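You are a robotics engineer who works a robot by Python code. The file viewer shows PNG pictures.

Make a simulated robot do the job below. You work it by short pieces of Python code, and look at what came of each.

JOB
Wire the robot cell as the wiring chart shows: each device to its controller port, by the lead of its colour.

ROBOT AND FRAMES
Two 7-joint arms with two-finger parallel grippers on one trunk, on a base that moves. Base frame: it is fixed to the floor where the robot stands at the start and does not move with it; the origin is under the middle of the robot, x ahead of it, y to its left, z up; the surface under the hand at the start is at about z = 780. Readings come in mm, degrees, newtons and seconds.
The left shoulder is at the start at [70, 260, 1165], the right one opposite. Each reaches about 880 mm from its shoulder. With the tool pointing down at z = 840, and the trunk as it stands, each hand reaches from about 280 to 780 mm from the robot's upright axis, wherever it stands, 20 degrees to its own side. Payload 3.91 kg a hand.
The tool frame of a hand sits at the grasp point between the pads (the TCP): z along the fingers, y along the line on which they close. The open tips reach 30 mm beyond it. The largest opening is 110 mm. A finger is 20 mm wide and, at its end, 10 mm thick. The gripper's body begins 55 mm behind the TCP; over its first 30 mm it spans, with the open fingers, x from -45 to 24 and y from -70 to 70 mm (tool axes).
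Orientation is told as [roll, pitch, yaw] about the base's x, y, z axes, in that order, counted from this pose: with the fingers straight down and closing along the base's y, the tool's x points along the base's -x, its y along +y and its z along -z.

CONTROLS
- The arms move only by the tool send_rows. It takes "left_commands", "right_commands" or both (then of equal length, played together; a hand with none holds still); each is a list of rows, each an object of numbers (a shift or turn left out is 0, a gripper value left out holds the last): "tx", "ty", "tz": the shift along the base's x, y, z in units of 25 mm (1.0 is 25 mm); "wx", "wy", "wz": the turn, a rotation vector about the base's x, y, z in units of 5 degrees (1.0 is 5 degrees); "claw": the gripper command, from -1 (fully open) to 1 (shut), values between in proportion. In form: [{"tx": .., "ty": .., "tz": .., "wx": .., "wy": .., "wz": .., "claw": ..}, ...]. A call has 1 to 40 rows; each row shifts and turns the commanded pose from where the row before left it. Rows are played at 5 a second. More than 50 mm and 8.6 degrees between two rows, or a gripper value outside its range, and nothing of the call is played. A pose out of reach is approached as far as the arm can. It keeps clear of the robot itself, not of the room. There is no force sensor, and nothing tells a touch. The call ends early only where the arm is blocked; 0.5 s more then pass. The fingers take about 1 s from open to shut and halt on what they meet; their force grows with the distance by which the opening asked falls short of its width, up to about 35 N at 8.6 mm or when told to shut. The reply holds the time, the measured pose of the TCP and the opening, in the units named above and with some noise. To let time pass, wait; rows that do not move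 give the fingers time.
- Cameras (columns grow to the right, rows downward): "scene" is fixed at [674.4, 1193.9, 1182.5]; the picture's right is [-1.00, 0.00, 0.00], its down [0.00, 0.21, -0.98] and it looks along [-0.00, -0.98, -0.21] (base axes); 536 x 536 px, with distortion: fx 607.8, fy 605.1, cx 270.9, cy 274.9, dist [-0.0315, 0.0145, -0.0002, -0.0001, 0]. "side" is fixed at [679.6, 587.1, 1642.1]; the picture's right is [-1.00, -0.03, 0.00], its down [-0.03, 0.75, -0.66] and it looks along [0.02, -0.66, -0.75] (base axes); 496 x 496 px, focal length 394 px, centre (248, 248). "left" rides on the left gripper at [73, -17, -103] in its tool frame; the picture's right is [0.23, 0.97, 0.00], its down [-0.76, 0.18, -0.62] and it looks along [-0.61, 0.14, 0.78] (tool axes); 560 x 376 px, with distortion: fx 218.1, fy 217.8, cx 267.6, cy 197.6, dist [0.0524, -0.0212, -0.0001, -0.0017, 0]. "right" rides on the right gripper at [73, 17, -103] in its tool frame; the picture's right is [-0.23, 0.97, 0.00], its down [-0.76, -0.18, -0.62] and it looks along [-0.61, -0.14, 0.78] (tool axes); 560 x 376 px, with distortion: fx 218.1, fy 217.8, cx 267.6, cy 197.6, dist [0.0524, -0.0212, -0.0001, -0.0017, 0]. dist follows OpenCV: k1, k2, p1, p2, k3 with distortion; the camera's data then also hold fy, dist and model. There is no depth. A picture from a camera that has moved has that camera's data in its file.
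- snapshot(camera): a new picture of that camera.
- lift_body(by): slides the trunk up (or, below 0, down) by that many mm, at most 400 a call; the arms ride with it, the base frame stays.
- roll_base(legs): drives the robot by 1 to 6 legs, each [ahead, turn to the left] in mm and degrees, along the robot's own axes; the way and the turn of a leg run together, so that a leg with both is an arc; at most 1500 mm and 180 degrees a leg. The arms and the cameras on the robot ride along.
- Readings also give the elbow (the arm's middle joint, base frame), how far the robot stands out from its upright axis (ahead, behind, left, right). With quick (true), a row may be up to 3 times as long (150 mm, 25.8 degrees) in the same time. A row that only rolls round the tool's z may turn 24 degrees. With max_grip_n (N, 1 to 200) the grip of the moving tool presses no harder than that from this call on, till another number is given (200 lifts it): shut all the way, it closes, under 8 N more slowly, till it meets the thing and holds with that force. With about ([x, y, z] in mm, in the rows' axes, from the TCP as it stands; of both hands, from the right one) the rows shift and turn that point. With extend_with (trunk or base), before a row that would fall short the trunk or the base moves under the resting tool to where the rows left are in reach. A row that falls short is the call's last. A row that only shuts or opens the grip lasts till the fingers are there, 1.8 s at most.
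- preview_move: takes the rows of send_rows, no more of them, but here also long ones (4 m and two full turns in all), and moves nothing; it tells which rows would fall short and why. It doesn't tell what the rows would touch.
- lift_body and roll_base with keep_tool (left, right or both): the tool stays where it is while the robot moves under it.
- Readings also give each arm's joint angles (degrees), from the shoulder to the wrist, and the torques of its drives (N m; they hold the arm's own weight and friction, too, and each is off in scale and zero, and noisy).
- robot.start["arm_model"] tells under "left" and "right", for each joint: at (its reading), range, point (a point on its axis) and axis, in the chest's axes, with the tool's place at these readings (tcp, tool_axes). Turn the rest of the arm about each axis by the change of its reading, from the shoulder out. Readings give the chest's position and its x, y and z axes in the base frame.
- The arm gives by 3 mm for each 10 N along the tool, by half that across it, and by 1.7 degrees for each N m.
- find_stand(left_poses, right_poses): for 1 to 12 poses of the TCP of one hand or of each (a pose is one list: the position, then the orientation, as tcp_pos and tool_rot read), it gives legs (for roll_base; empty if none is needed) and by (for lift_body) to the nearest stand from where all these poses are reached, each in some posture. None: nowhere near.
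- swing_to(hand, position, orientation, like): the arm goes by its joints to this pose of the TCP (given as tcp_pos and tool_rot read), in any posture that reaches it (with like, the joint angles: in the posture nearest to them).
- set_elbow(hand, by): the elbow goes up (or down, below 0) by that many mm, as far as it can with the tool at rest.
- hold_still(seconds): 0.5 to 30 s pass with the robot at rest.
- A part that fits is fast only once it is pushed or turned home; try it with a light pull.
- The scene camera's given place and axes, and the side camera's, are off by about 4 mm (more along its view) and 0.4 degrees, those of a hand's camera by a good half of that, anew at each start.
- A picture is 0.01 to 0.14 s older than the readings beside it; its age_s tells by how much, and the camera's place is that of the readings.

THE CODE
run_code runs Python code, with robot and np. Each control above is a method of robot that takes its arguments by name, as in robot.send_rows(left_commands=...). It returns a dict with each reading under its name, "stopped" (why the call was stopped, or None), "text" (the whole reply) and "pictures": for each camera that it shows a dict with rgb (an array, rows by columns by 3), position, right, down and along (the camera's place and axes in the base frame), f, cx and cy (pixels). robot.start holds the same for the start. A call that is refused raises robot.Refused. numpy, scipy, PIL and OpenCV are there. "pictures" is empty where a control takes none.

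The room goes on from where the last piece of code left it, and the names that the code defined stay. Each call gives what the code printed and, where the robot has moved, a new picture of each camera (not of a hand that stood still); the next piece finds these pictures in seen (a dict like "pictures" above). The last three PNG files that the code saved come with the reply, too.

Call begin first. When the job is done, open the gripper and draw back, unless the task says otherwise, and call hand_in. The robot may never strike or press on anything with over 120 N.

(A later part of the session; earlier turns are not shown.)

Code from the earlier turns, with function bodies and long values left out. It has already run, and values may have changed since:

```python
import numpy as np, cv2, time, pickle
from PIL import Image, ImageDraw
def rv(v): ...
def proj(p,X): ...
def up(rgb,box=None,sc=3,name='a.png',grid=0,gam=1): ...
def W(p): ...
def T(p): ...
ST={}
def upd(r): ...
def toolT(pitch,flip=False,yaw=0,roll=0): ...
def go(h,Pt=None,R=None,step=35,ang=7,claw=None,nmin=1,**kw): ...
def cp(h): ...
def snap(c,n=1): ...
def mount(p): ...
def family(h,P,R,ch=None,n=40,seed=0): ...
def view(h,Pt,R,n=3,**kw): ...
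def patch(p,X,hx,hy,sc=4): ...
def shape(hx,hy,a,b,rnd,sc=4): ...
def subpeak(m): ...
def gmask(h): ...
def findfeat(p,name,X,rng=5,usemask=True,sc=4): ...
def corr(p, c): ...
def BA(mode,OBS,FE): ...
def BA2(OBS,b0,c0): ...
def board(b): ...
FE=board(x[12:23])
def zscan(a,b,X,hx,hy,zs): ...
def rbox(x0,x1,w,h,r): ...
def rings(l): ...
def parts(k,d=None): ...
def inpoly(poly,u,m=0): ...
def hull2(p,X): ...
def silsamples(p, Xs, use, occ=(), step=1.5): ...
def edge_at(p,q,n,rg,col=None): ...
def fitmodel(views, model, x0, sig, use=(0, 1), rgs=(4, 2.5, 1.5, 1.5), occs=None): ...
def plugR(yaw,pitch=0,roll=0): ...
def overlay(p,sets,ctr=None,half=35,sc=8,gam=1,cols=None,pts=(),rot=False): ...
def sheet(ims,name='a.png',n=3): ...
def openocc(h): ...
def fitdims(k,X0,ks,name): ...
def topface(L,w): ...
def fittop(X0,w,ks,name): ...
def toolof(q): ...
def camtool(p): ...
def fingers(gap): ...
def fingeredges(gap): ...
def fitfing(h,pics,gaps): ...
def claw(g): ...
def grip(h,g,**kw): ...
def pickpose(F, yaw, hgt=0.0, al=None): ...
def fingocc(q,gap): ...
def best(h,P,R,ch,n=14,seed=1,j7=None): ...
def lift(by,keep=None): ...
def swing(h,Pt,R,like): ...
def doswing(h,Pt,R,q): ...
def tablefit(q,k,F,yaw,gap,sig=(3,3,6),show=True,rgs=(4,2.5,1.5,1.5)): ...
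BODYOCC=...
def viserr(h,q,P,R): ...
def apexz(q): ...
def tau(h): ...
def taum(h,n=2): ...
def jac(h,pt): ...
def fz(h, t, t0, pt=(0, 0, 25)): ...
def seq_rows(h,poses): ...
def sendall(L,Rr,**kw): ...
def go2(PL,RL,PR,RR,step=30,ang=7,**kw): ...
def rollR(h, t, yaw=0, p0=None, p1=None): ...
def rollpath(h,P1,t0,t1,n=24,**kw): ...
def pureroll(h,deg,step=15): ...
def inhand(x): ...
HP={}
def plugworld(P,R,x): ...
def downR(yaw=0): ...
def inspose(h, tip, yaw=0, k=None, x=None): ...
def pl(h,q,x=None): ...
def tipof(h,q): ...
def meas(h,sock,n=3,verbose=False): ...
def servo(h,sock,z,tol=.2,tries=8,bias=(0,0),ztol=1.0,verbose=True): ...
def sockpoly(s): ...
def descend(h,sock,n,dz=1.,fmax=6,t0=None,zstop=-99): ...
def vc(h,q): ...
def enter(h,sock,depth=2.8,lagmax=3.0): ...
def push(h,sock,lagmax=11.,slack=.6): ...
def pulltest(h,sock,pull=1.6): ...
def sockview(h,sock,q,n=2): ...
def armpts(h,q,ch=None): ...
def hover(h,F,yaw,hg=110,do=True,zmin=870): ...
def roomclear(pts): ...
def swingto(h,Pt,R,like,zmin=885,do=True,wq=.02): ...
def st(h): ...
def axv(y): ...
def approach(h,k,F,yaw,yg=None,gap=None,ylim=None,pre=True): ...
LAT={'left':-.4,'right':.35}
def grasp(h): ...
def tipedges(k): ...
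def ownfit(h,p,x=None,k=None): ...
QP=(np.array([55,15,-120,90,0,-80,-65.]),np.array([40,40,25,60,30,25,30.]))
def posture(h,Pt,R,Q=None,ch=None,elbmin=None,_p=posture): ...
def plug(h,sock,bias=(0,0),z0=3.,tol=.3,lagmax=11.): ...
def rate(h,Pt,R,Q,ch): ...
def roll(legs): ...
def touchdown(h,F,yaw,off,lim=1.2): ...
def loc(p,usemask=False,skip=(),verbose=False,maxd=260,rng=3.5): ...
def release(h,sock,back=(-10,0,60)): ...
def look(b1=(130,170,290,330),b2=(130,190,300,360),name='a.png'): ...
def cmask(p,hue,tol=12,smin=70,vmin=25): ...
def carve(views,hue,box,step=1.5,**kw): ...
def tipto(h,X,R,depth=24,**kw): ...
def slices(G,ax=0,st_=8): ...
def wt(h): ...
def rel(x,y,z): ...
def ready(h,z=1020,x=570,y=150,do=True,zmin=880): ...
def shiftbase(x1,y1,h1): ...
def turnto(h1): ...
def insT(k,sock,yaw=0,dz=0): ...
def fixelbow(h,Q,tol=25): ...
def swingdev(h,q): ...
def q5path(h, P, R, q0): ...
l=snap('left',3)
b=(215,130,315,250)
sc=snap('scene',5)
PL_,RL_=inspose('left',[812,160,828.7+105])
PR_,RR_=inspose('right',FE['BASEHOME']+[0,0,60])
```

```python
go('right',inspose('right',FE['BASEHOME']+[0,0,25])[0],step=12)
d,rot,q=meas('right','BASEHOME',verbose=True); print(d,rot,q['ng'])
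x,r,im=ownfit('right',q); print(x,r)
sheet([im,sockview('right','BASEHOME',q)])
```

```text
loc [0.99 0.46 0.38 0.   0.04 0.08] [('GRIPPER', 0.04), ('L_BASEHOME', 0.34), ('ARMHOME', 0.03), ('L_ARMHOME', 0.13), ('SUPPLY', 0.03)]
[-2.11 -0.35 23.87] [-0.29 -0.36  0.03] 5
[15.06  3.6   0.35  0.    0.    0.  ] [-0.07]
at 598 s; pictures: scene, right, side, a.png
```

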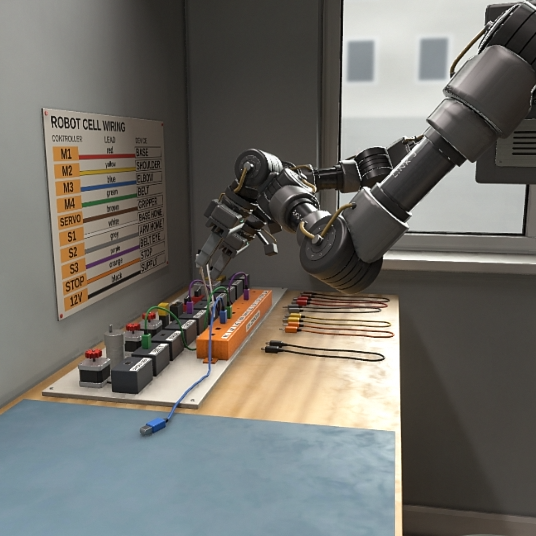

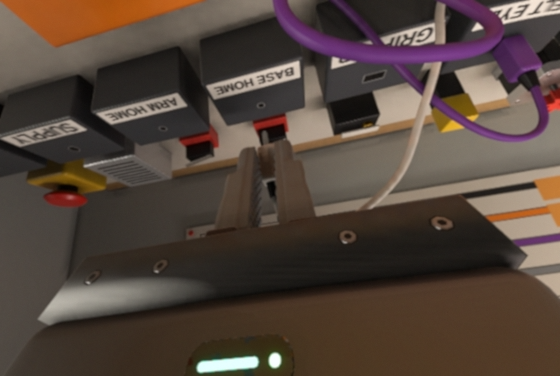

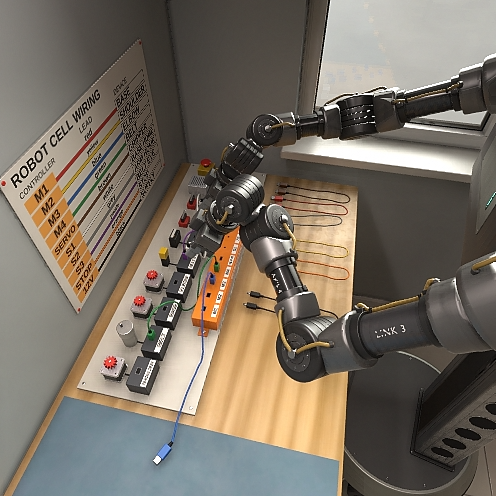

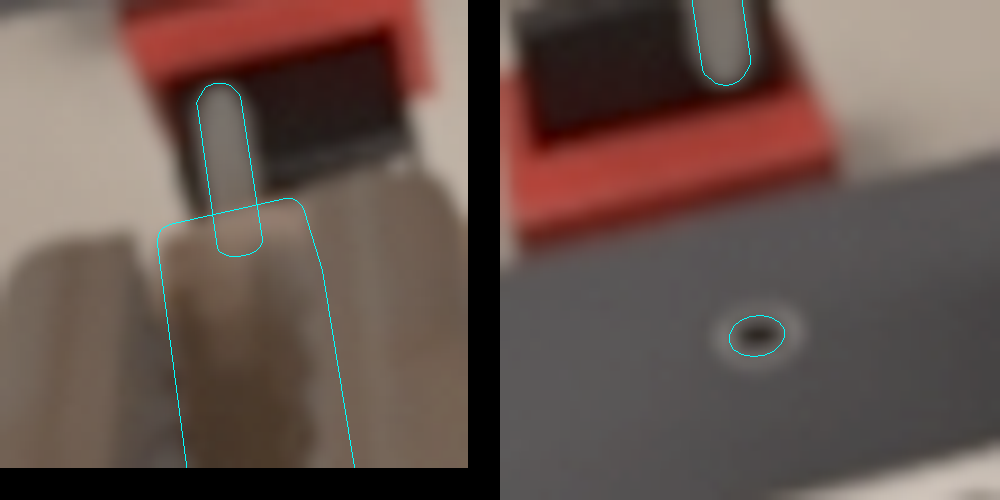

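```python
LAT['right']=.2; HP['right']['x'][2]=.2
ok=plug('right','BASEHOME'); st('right')
```

```text
servo [ 0.76 -0.33  8.93] [ 0.15  0.2  -0.01] 4
 servo [-0.38  0.51  3.9 ] [ 0.14  0.2  -0.05] 5
 servo [-1.04 -0.84  3.23] [ 0.1   0.27 -0.04] 5
 servo [0.48 1.23 3.71] [0.12 0.17 0.03] 5
 servo [-0.21 -0.16  2.53] [ 0.13  0.21 -0.02] 4
 enter (-0.1 -0.3 1.2|-0.3) (-0.2 -0.1 1.2|0.7) (-0.0 -0.2 -0.0|0.4) (-1.0 -0.5 -1.4|0.1) (-0.8 -0.4 -1.8|0.7) (-0.7 -0.0 -2.6|0.9) (-0.8 -0.0 -2.9|1.5)
 push (-0.7 -0.0 -3.9|2.0) (-0.7 -0.0 -4.4|3.0) (-0.6 -0.0 -6.5|2.5) (-0.6 -0.0 -7.6|2.8) (-0.6 0.0 -8.1|3.8) (-0.7 -0.0 -8.5|4.9) (-0.7 -0.0 -9.0|5.8) (-0.7 -0.0 -9.5|6.8) (-0.7 -0.0 -12.1|5.7) (-0.7 -0.1 -13.4|5.9) (-0.5 0.0 -14.1|6.7) (-0.5 -0.0 -14.1|8.1)
 pull: depth 14.11 14.05 14.02  force -3.4 [ -0.75  -0.09 -14.02]
BASEHOME seated 10.8
right cmd [842. -77. 864.] q [ 57.   4. -62.  46. -38. -41.  79.] elb [ 484. -199. 1114.] grip 10.8 ch 1307 room 140 arms 87
at 612 s; pictures: scene, right, side, a.png
```

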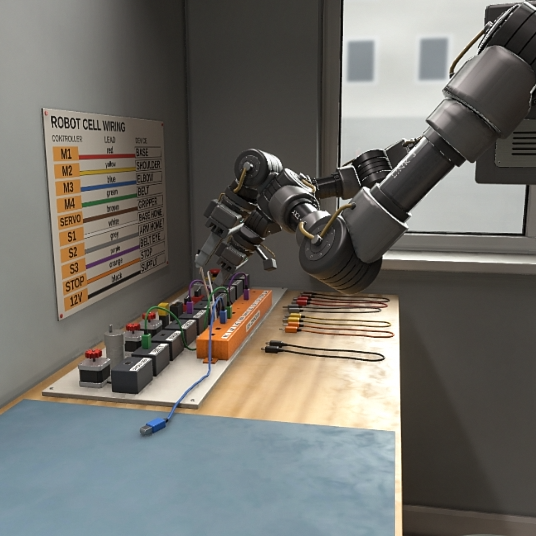

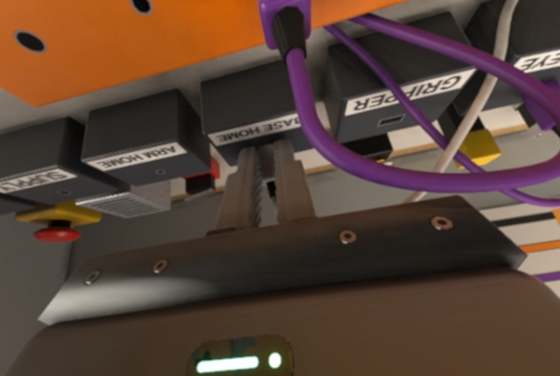

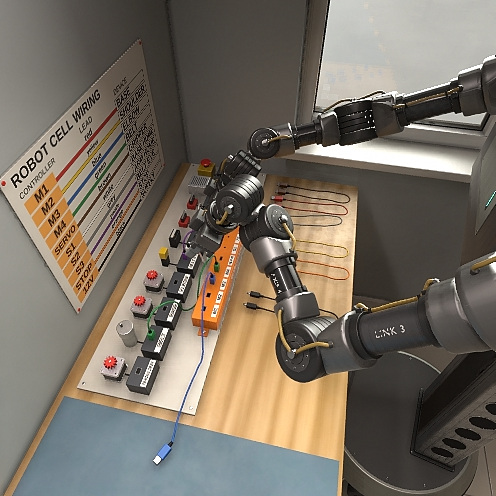

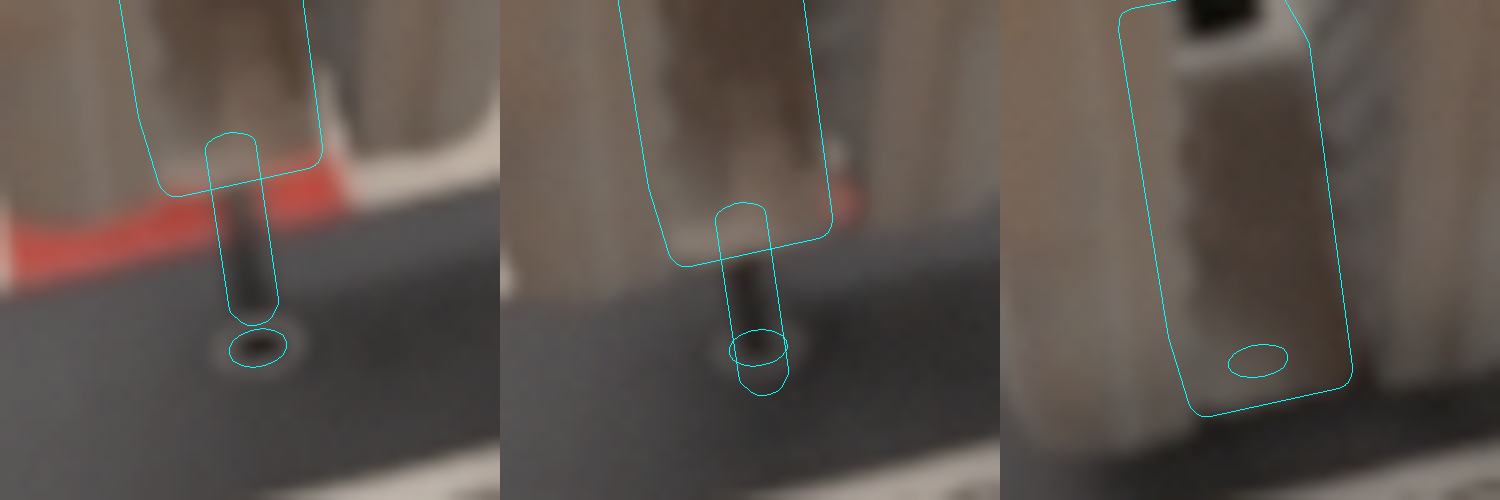

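```python
release('right','BASEHOME',back=(-5,0,65)); print(wt('right'))
r=snap('right',2)
go('right',cp('right')+[-40,-50,50],step=20); st('right')
r2=snap('right',2); sheet([np.array(up(r['rgb'],None,1.6,None,gam=.7)),np.array(up(r2['rgb'],None,1.6,None,gam=.7))])
```

```text
[ 0.85 -0.06 -0.04]
right cmd [ 788. -127.  997.] q [ 59.  15. -45.  76. -76. -55. 105.] elb [ 467. -274. 1134.] grip 19.0 ch 1307 room 173 arms 97
at 616 s; pictures: scene, right, side, a.png
```

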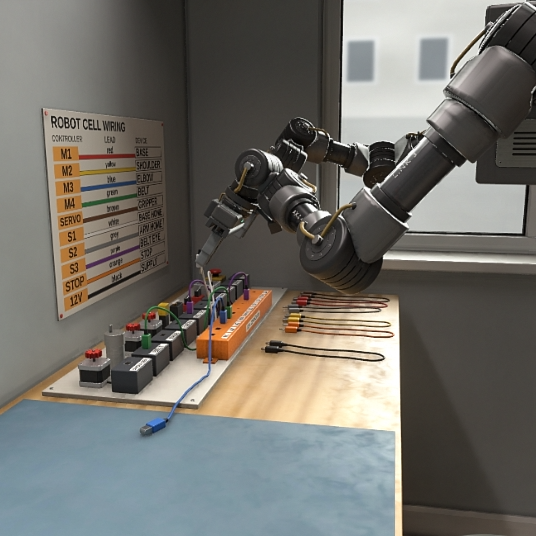

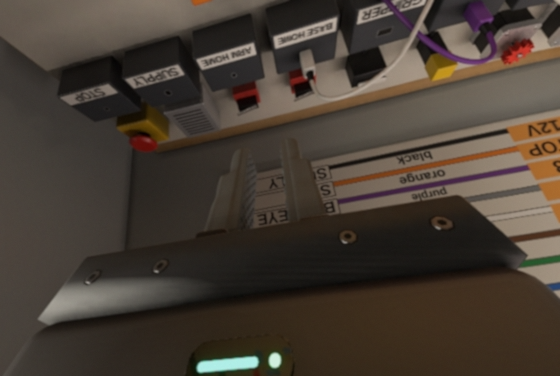

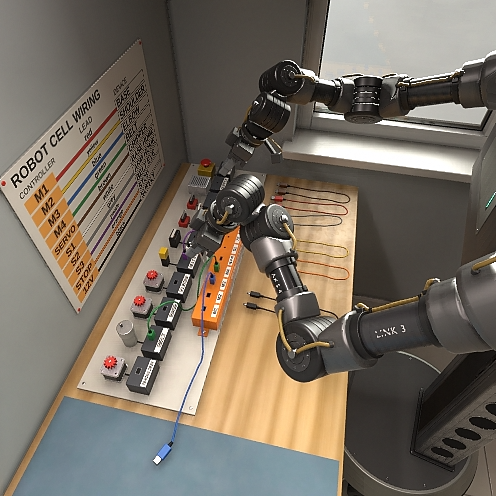

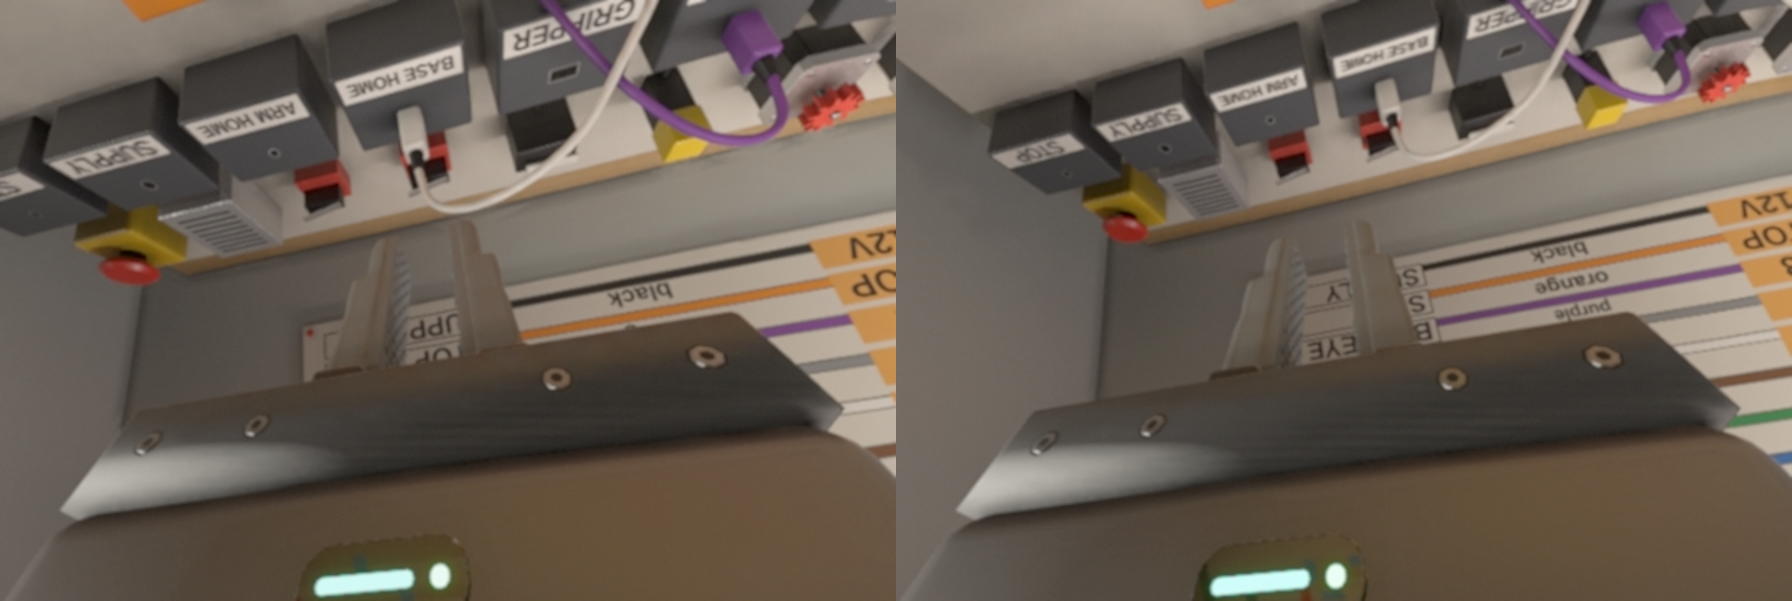

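```python
go('right',[740,-170,1030],step=25)
P=np.array([715,-170,1010.]); R=toolT(50,True,20); q,e,el=posture('right',P,R); swingto('right',P,R,q)
r=loc(snap('right',3)); print(r['ng']); up(r['rgb'],(40,20,340,220),5,'a.png',gam=.8)
```

```text
swing right [  37.   30.  -27.  104.  -63.  -43. -105.] ikerr 0.0 low 974 overboard 974 gap 148 room 98
right cmd [ 715. -170. 1010.] q [  37.   30.  -26.  104.  -64.  -43. -105.] elb [ 345. -350. 1057.] grip 19.0 ch 1308 room 97 arms 195
0
at 622 s; pictures: scene, right, side, a.png
```

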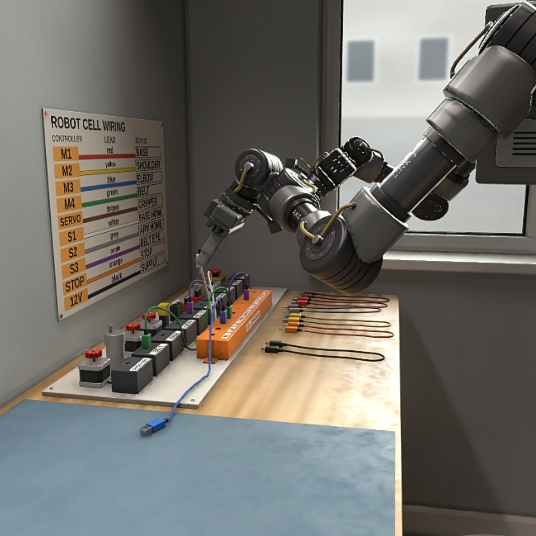

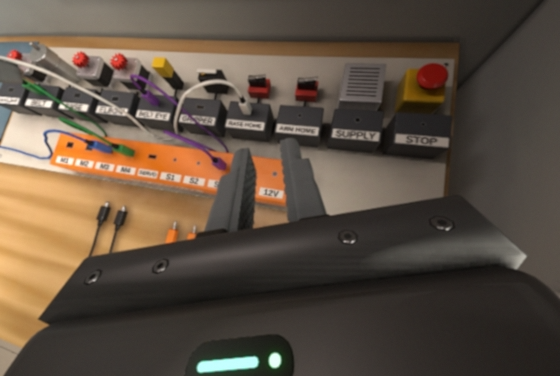

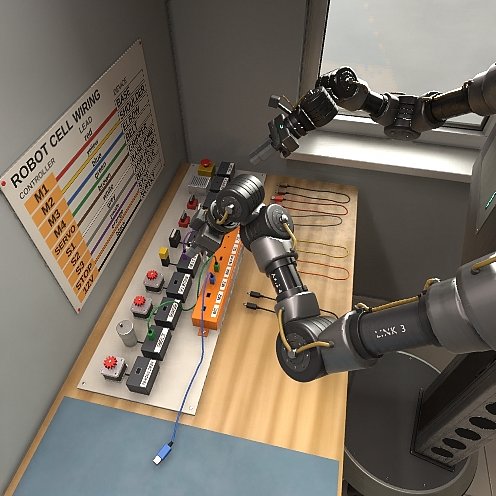

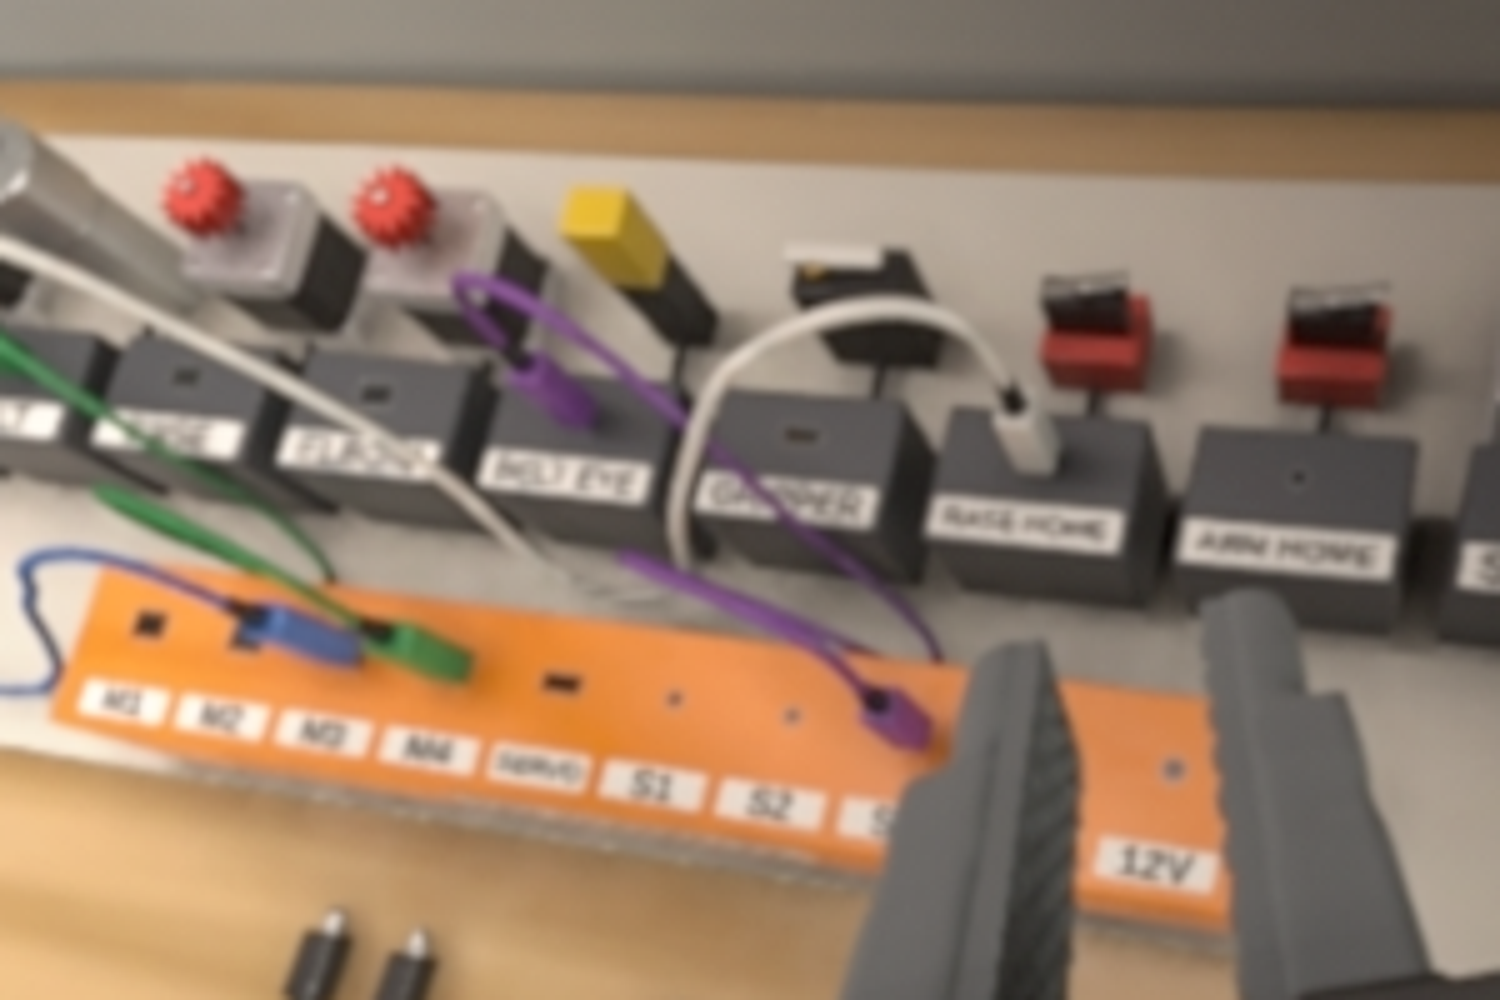

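```python
go('right',[700,-205,1015],toolT(50,True,22)); st('right')
go('left',inspose('left',[810,80,950])[0],step=20)
go('left',inspose('left',[805,15,948])[0],step=15); st('left')
r0=snap('right',2)
go('left',inspose('left',[798,15,895])[0],step=10); st('left')
r=snap('right',3); l=snap('left',3)
sheet([np.array(up(r0['rgb'],(20,20,290,220),3.3,None,gam=.8)),np.array(up(r['rgb'],(20,20,290,220),3.3,None,gam=.8))])
up(l['rgb'][::-1,::-1],(100,100,500,376),3,'b.png',gam=.7)
```

```text
right cmd [ 700. -205. 1015.] q [  36.   35.  -24.  104.  -65.  -36. -106.] elb [ 325. -376. 1069.] grip 19.0 ch 1308 room 71 arms 237
left cmd [784.  15. 996.] q [ 46.  -7. -53.  76.  34. -96.  28.] elb [ 529.  255. 1063.] grip 10.6 ch 1308 room 199 arms 112
left cmd [777.  15. 943.] q [ 42.  -7. -53.  72.  34. -88.  29.] elb [ 509.  259. 1041.] grip 10.6 ch 1307 room 204 arms 105
at 628 s; pictures: scene, right, left, side, a.png, b.png
```

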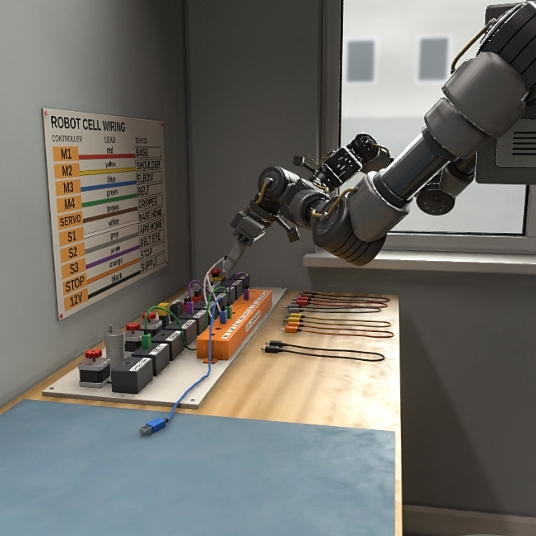

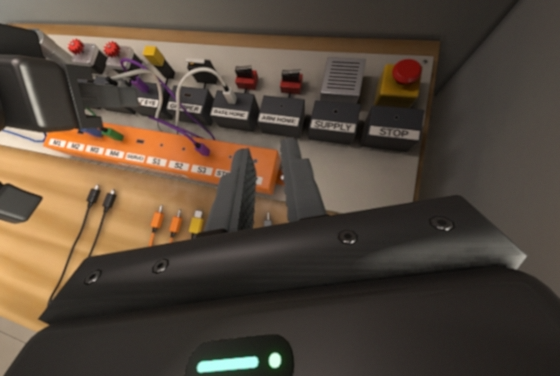

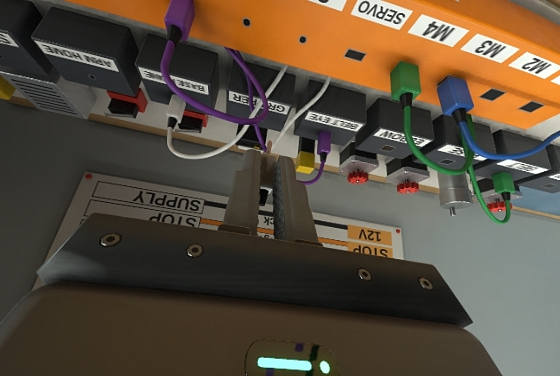

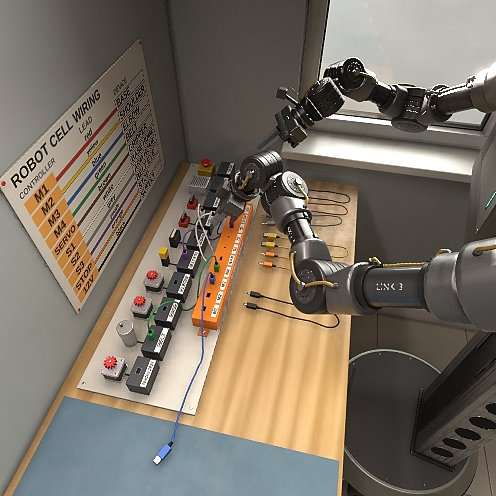

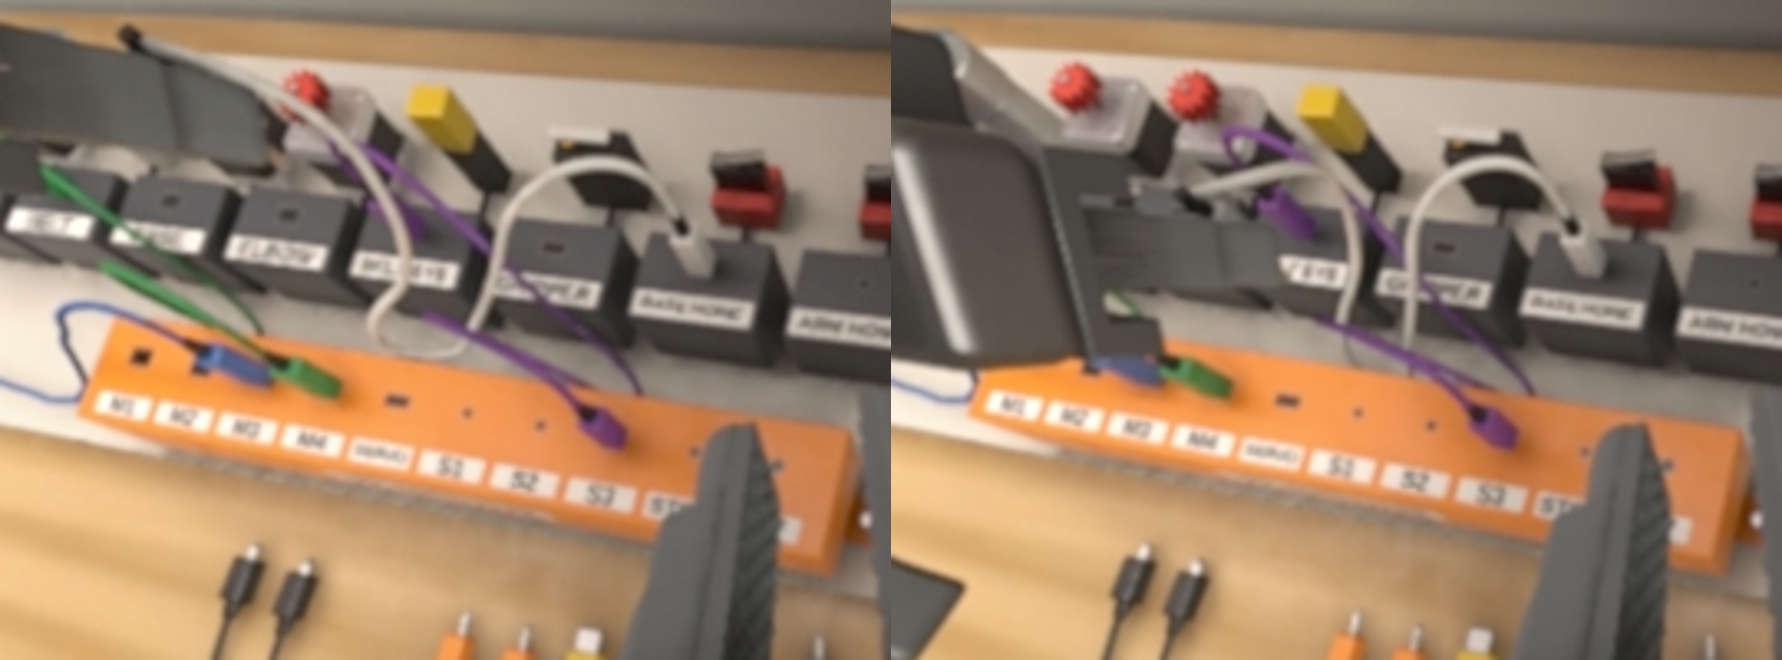

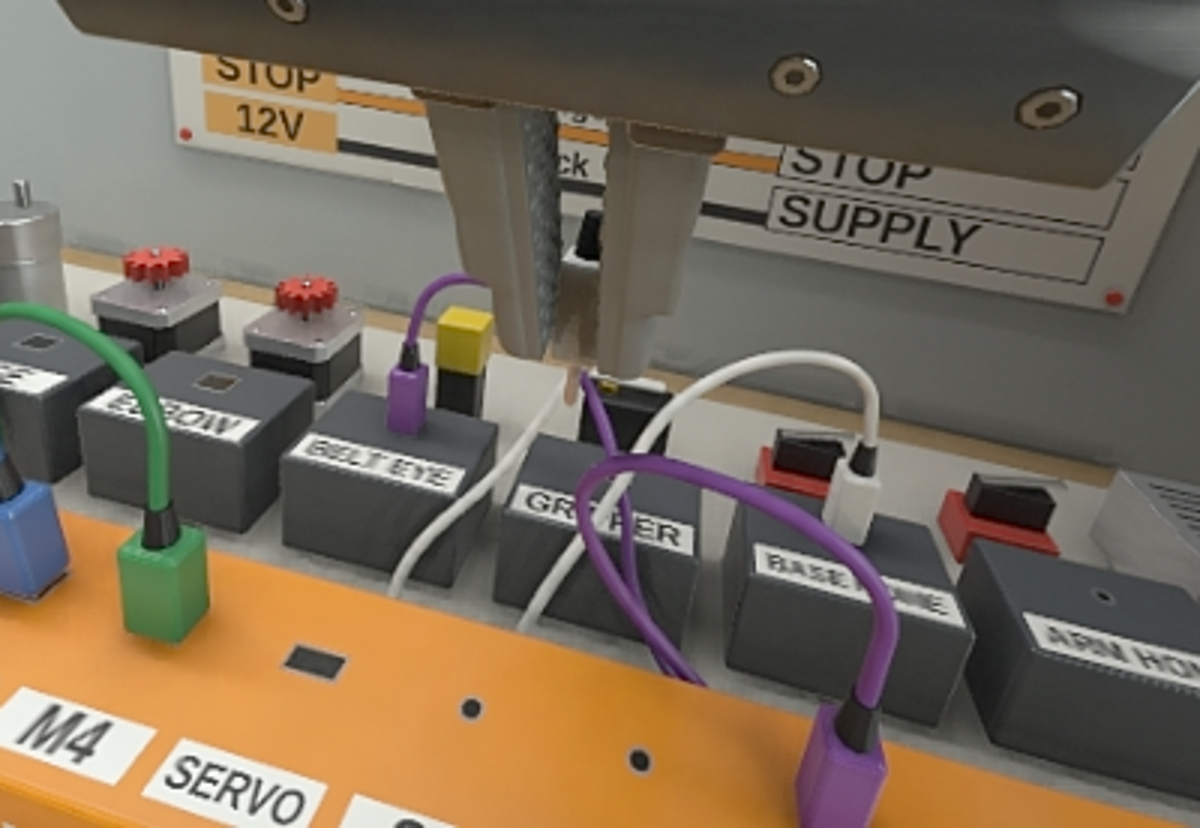

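```python
go('left',inspose('left',[775,25,888])[0],step=10)
go('left',inspose('left',FE['S1']+[0,0,22])[0],step=10)
d,rot,q=meas('left','S1',verbose=True); print(d,rot,q['ng']); st('left')
x,r,im=ownfit('left',q); print(x,r)
sheet([im,sockview('left','S1',q),np.array(up(q['rgb'][::-1,::-1],(140,130,440,376),2.4,None,gam=.7))])
```

```text
loc [-1.33 -0.67 -1.07  0.06 -0.03  0.  ] [('M2', 0.03), ('L_M2', 0.04), ('L_M3', 0.01), ('L_M4', 0.04), ('SERVO', 0.08), ('L_SERVO', 0.03), ('L_S1', 0.13), ('S2', 0.03), ('L_S2', 0.05), ('L_S3', 0.03), ('cSTOP', 0.03), ('L_cSTOP', 0.12), ('12V', 0.02)]
[-0.5  -1.03 21.79] [-0.01  0.27  0.29] 13
left cmd [748.  23. 899.] q [ 37.  -5. -57.  74.  36. -86.  32.] elb [ 489.  275. 1017.] grip 10.6 ch 1307 room 234 arms 106
[14.35  3.6  -0.4   0.    0.    0.  ] [-0.18]
at 630 s; pictures: scene, left, side
```

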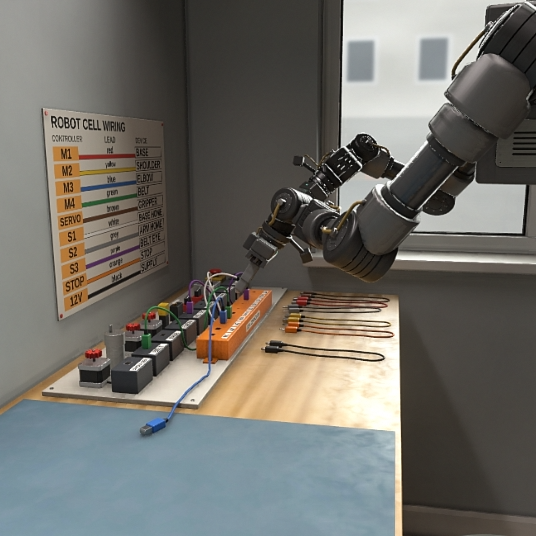

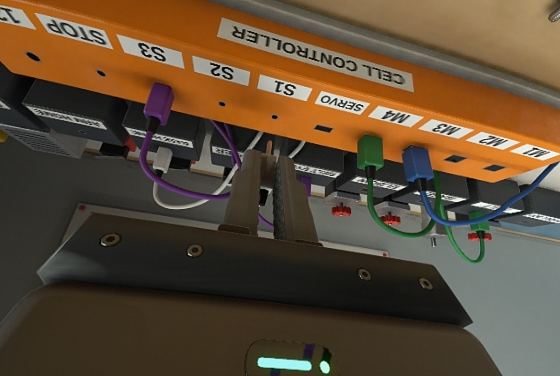

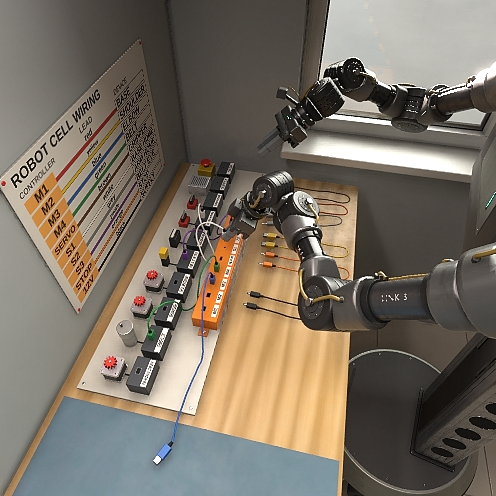

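```python
src='''
def sheet(ims,name='a.png',n=3):
    rows=[ims[i:i+n] for i in range(0,len(ims),n)]; Wd=max(sum(i.shape[1] for i in r) for r in rows); H=sum(max(i.shape[0] for i in r) for r in rows)
    o=np.zeros((H,Wd,3),np.uint8); y=0
    for r in rows:
        x=0
        for i in r: o[y:y+i.shape[0],x:x+i.shape[1]]=i; x+=i.shape[1]
        y+=max(i.shape[0] for i in r)
    im=Image.fromarray(o); s=min(1,1950/max(im.size))
    if s<1: im=im.resize((int(im.width*s),int(im.height*s)),Image.LANCZOS)
    im.save(name)
def seated(k,sock,dz=0,yaw=0):
    return [A@downR(yaw).T+W(FE[sock]+[0,0,dz]) for A in parts(k)]
def seatview(q,k,sock,sc=10,half=26):
    S=seated(k,sock); return overlay(q,[S[0],S[2]],ctr=proj(q,W(FE[sock]+[0,0,14])),half=half,sc=sc,gam=.7,rot=bool(T(q['down'])[2]>0))
'''
open('lib28.py','w').write(src); exec(src)
sheet([seatview(q,'M','M3'),seatview(q,'M','M4'),seatview(q,'J','S3',half=30)],'b.png')
ok=plug('left','S1'); st('left')
```

```text
servo [-0.53 -0.27 10.14] [-0.04  0.21  0.27] 13
 servo [-0.17 -0.46  3.67] [-0.03  0.21  0.23] 13
 servo [0.66 0.53 2.53] [-0.01  0.21  0.25] 12
 servo [-0.21  0.34  2.31] [-0.06  0.18  0.21] 13
 servo [-0.45  0.1   2.89] [-0.05  0.31  0.24] 13
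 servo [-0.42 -0.08  3.75] [-0.04  0.21  0.25] 13
 servo [-0.22 -0.3   2.65] [-0.04  0.2   0.22] 13
 enter (0.6 -0.5 1.6|-0.4) (0.6 -0.6 1.6|0.7) (0.6 -0.6 0.4|0.5) (0.7 0.2 0.0|1.1) (0.7 -0.2 -0.2|1.9) (-0.1 -0.6 -1.6|1.5) (-0.3 -0.1 -2.5|1.6) (-0.2 -0.1 -2.9|2.2)
 push (-0.2 -0.1 -3.9|2.6) (-0.2 -0.1 -5.0|3.0) (-0.2 -0.1 -7.2|2.3) (-0.2 -0.1 -7.9|3.0) (-0.2 -0.1 -8.4|4.0) (-0.2 -0.1 -9.2|4.7) (-0.2 -0.1 -9.8|5.6) (-0.2 -0.1 -12.5|4.4) (-0.1 -0.1 -14.2|4.3) (-0.1 -0.1 -14.2|5.7) (-0.1 -0.1 -14.2|7.2)
 pull: depth 14.18 14.20 14.17  force -2.1 [ -0.17  -0.05 -14.17]
S1 seated 10.6
left cmd [749.  24. 861.] q [ 34.  -6. -54.  70.  34. -79.  32.] elb [ 473.  270. 1007.] grip 10.6 ch 1307 room 233 arms 112
at 644 s; pictures: scene, left, side, b.png, a.png
```

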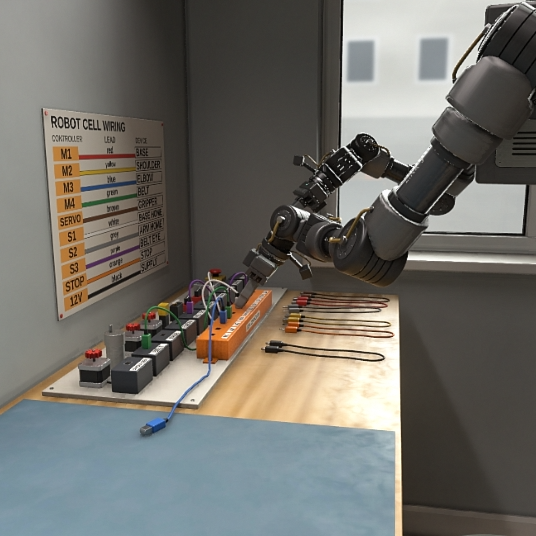

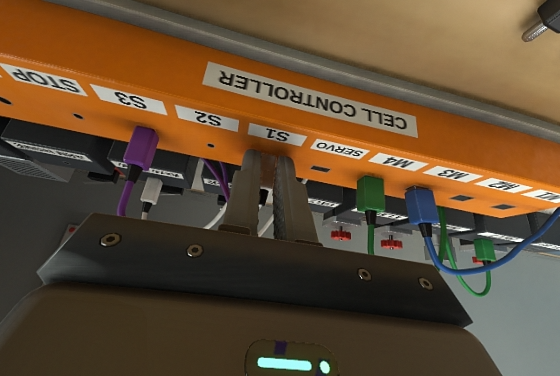

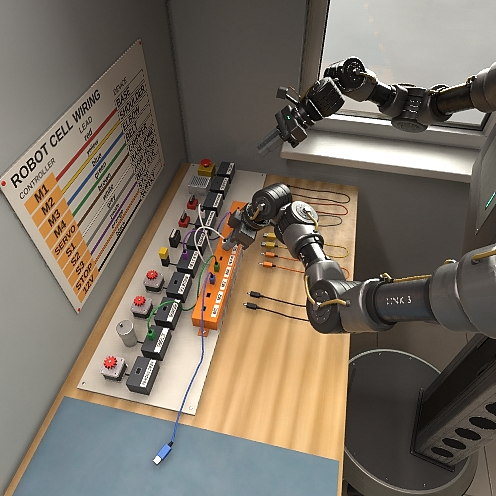

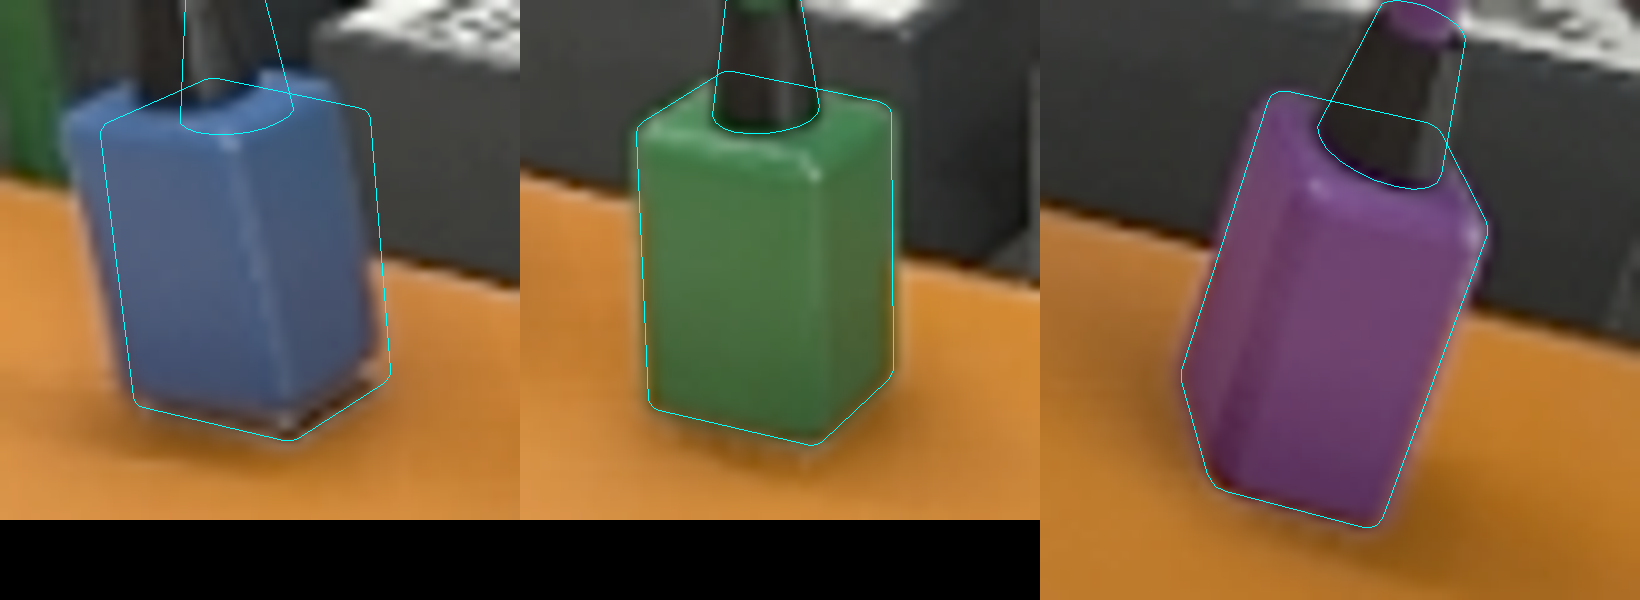

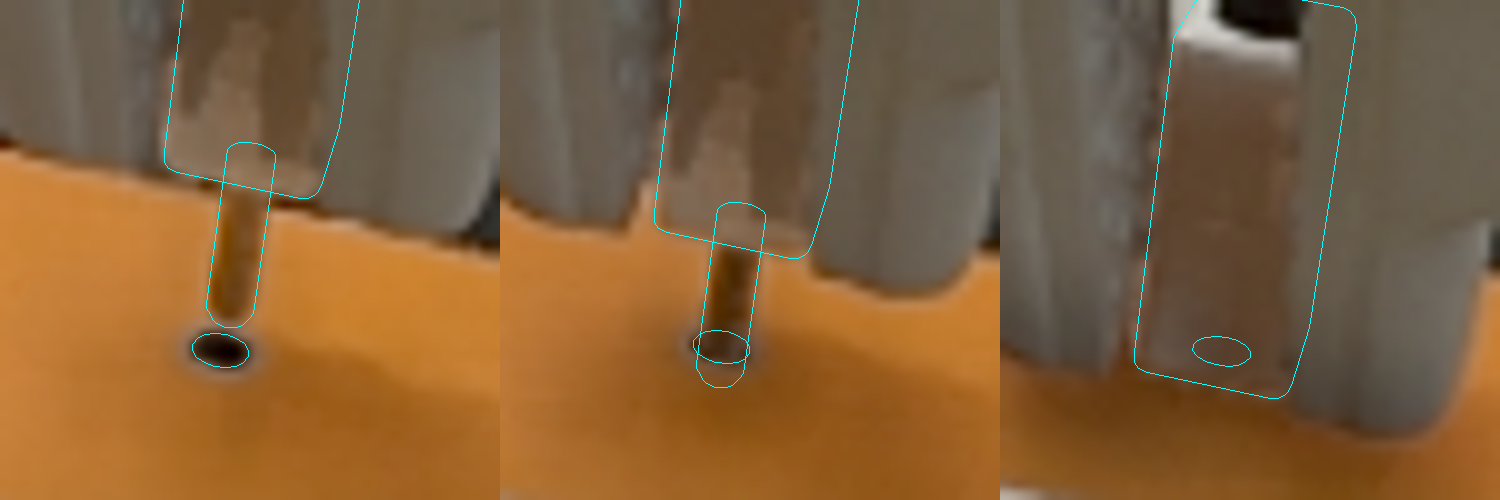

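```python
release('left','S1',back=(-25,0,45))
HP['left']=dict(k='M',x=np.array([15.,3.35,-.4,0,0,0]))
P,R=inspose('left',FE['M3']+[0,0,-12]); zt=T(R[:,2])
go('left',P-zt*75+[0,0,10],R,step=20,claw=claw(26))
go('left',P-zt*35+[0,1,2],R,step=10); st('left')
d,rot,q=meas('left','M3'); print(d,rot,q['ng'])
def bodyfit(q,k,sock):
    pr=parts(k)
    def model(x,iv): return [A@(rv(W([x[3],x[4],0]))@downR(0)).T+W(FE[sock]+x[:3]) for A in (pr[0],pr[2])]
    x,e,n=fitmodel([q],model,np.zeros(5),(.4,.4,2,4,4),use=(0,),occs=[fingocc(q,q['gap'])+[BODYOCC[q['hand']]]])
    return x,e,overlay(q,model(x,0),ctr=proj(q,W(FE[sock]+[0,0,14])),half=30,sc=9,gam=.7,rot=bool(T(q['down'])[2]>0))
x,e,im=bodyfit(q,'M','M3'); print(x,e); x2,e2,im2=bodyfit(q,'M','M4'); print(x2,e2)
sheet([im,im2,np.array(up(q['rgb'][::-1,::-1],(140,130,440,376),2.4,None,gam=.7))])
```

```text
left cmd [729. 144. 895.] q [ 30.  12. -57.  96.  43. -91.  24.] elb [476. 390. 990.] grip 25.9 ch 1307 room 254 arms 214
[-20.59   1.09  20.34] [0.1  0.23 0.15] 10
[-5.03  0.04  4.3  -4.41 -2.85] 0.4007996828277601
[-0.32  0.13  0.17  0.09 -2.27] 0.35574694200154383
at 651 s; pictures: scene, left, side, a.png
```

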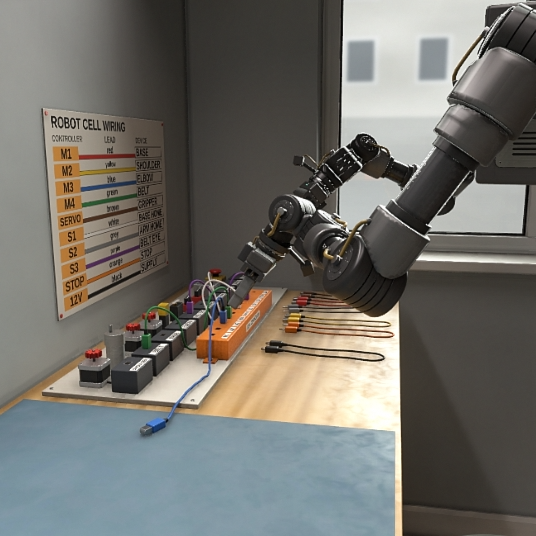

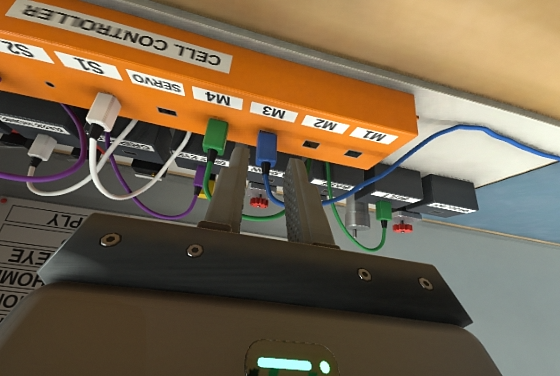

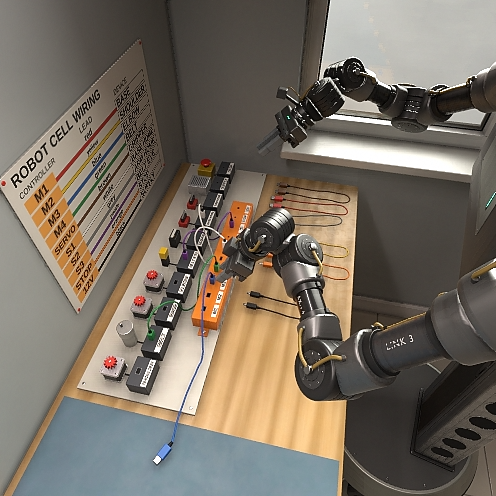

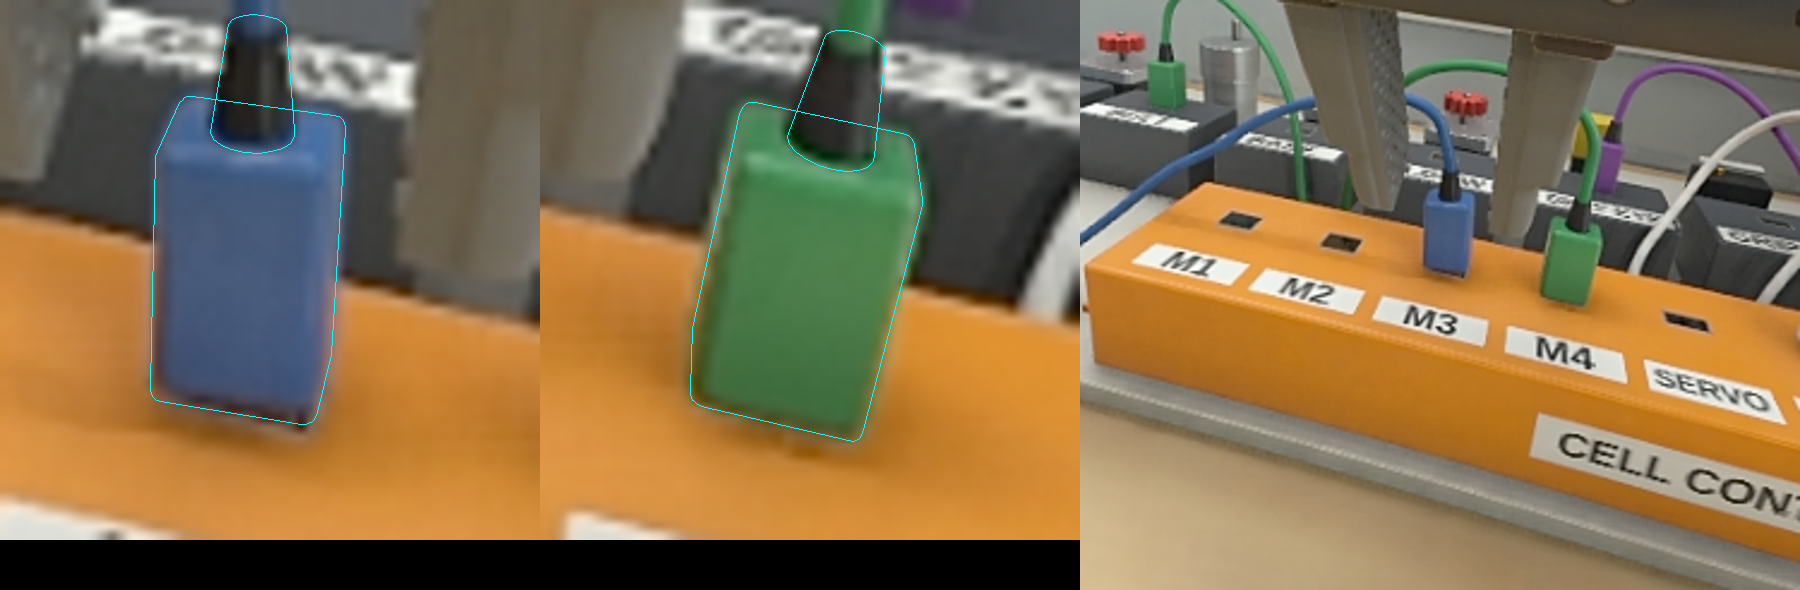

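```python
d,rot,q=meas('left','M3'); e=np.array([0,.6,-10.])-d
go('left',cp('left')+e*.7,step=8); d,rot,q=meas('left','M3'); print(d)
go('left',cp('left')+np.array([0,.6,-10.])-d,step=5); d,rot,q=meas('left','M3'); print(d,q['ng'])
grip('left',0); upd(robot.hold_still(seconds=.5)); d,rot,q=meas('left','M3'); print(d,ST['left_finger_gap'])
x,r,im=ownfit('left',q); print(x,r)
HP['left']['o']=vc('left',q); HP['left']['t0']=tau('left')
log=[]
for i in range(10):
    go('left',cp('left')-[0,0,1.5],check=False); d,rot,q=meas('left','M3',2); lag=vc('left',q)[2]-HP['left']['o'][2]; log.append('(%.1f %.1f %.1f|%.1f)'%(*d,lag))
    if lag>8.3: break
print(*log)
im2=sockview('left','M3',q,1)
ok,q=pulltest('left','M3'); print(ok)
sheet([im,im2,sockview('left','M3',q,1)])
```

```text
[-5.91  0.01 -1.1 ]
[-0.42  1.55 -9.76] 8
[-0.33  0.44 -9.52] 15.0
[  18.11    3.35 -260.21    0.      0.      0.  ] [ 0.    0.    0.04 -0.23]
(-0.3 0.4 -9.5|1.4) (-0.3 0.4 -9.6|2.9) (-0.3 0.4 -9.8|4.2) (-0.3 0.5 -11.3|4.1) (-0.3 0.4 -11.4|5.5) (-0.3 0.4 -11.4|6.9) (-0.3 0.3 -11.5|8.3) (-0.2 0.2 -11.6|9.7)
 pull: depth 11.58 11.52 11.52  force -6.1 [ -0.31   0.24 -11.52]
True
at 660 s; pictures: scene, left, side, a.png
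```

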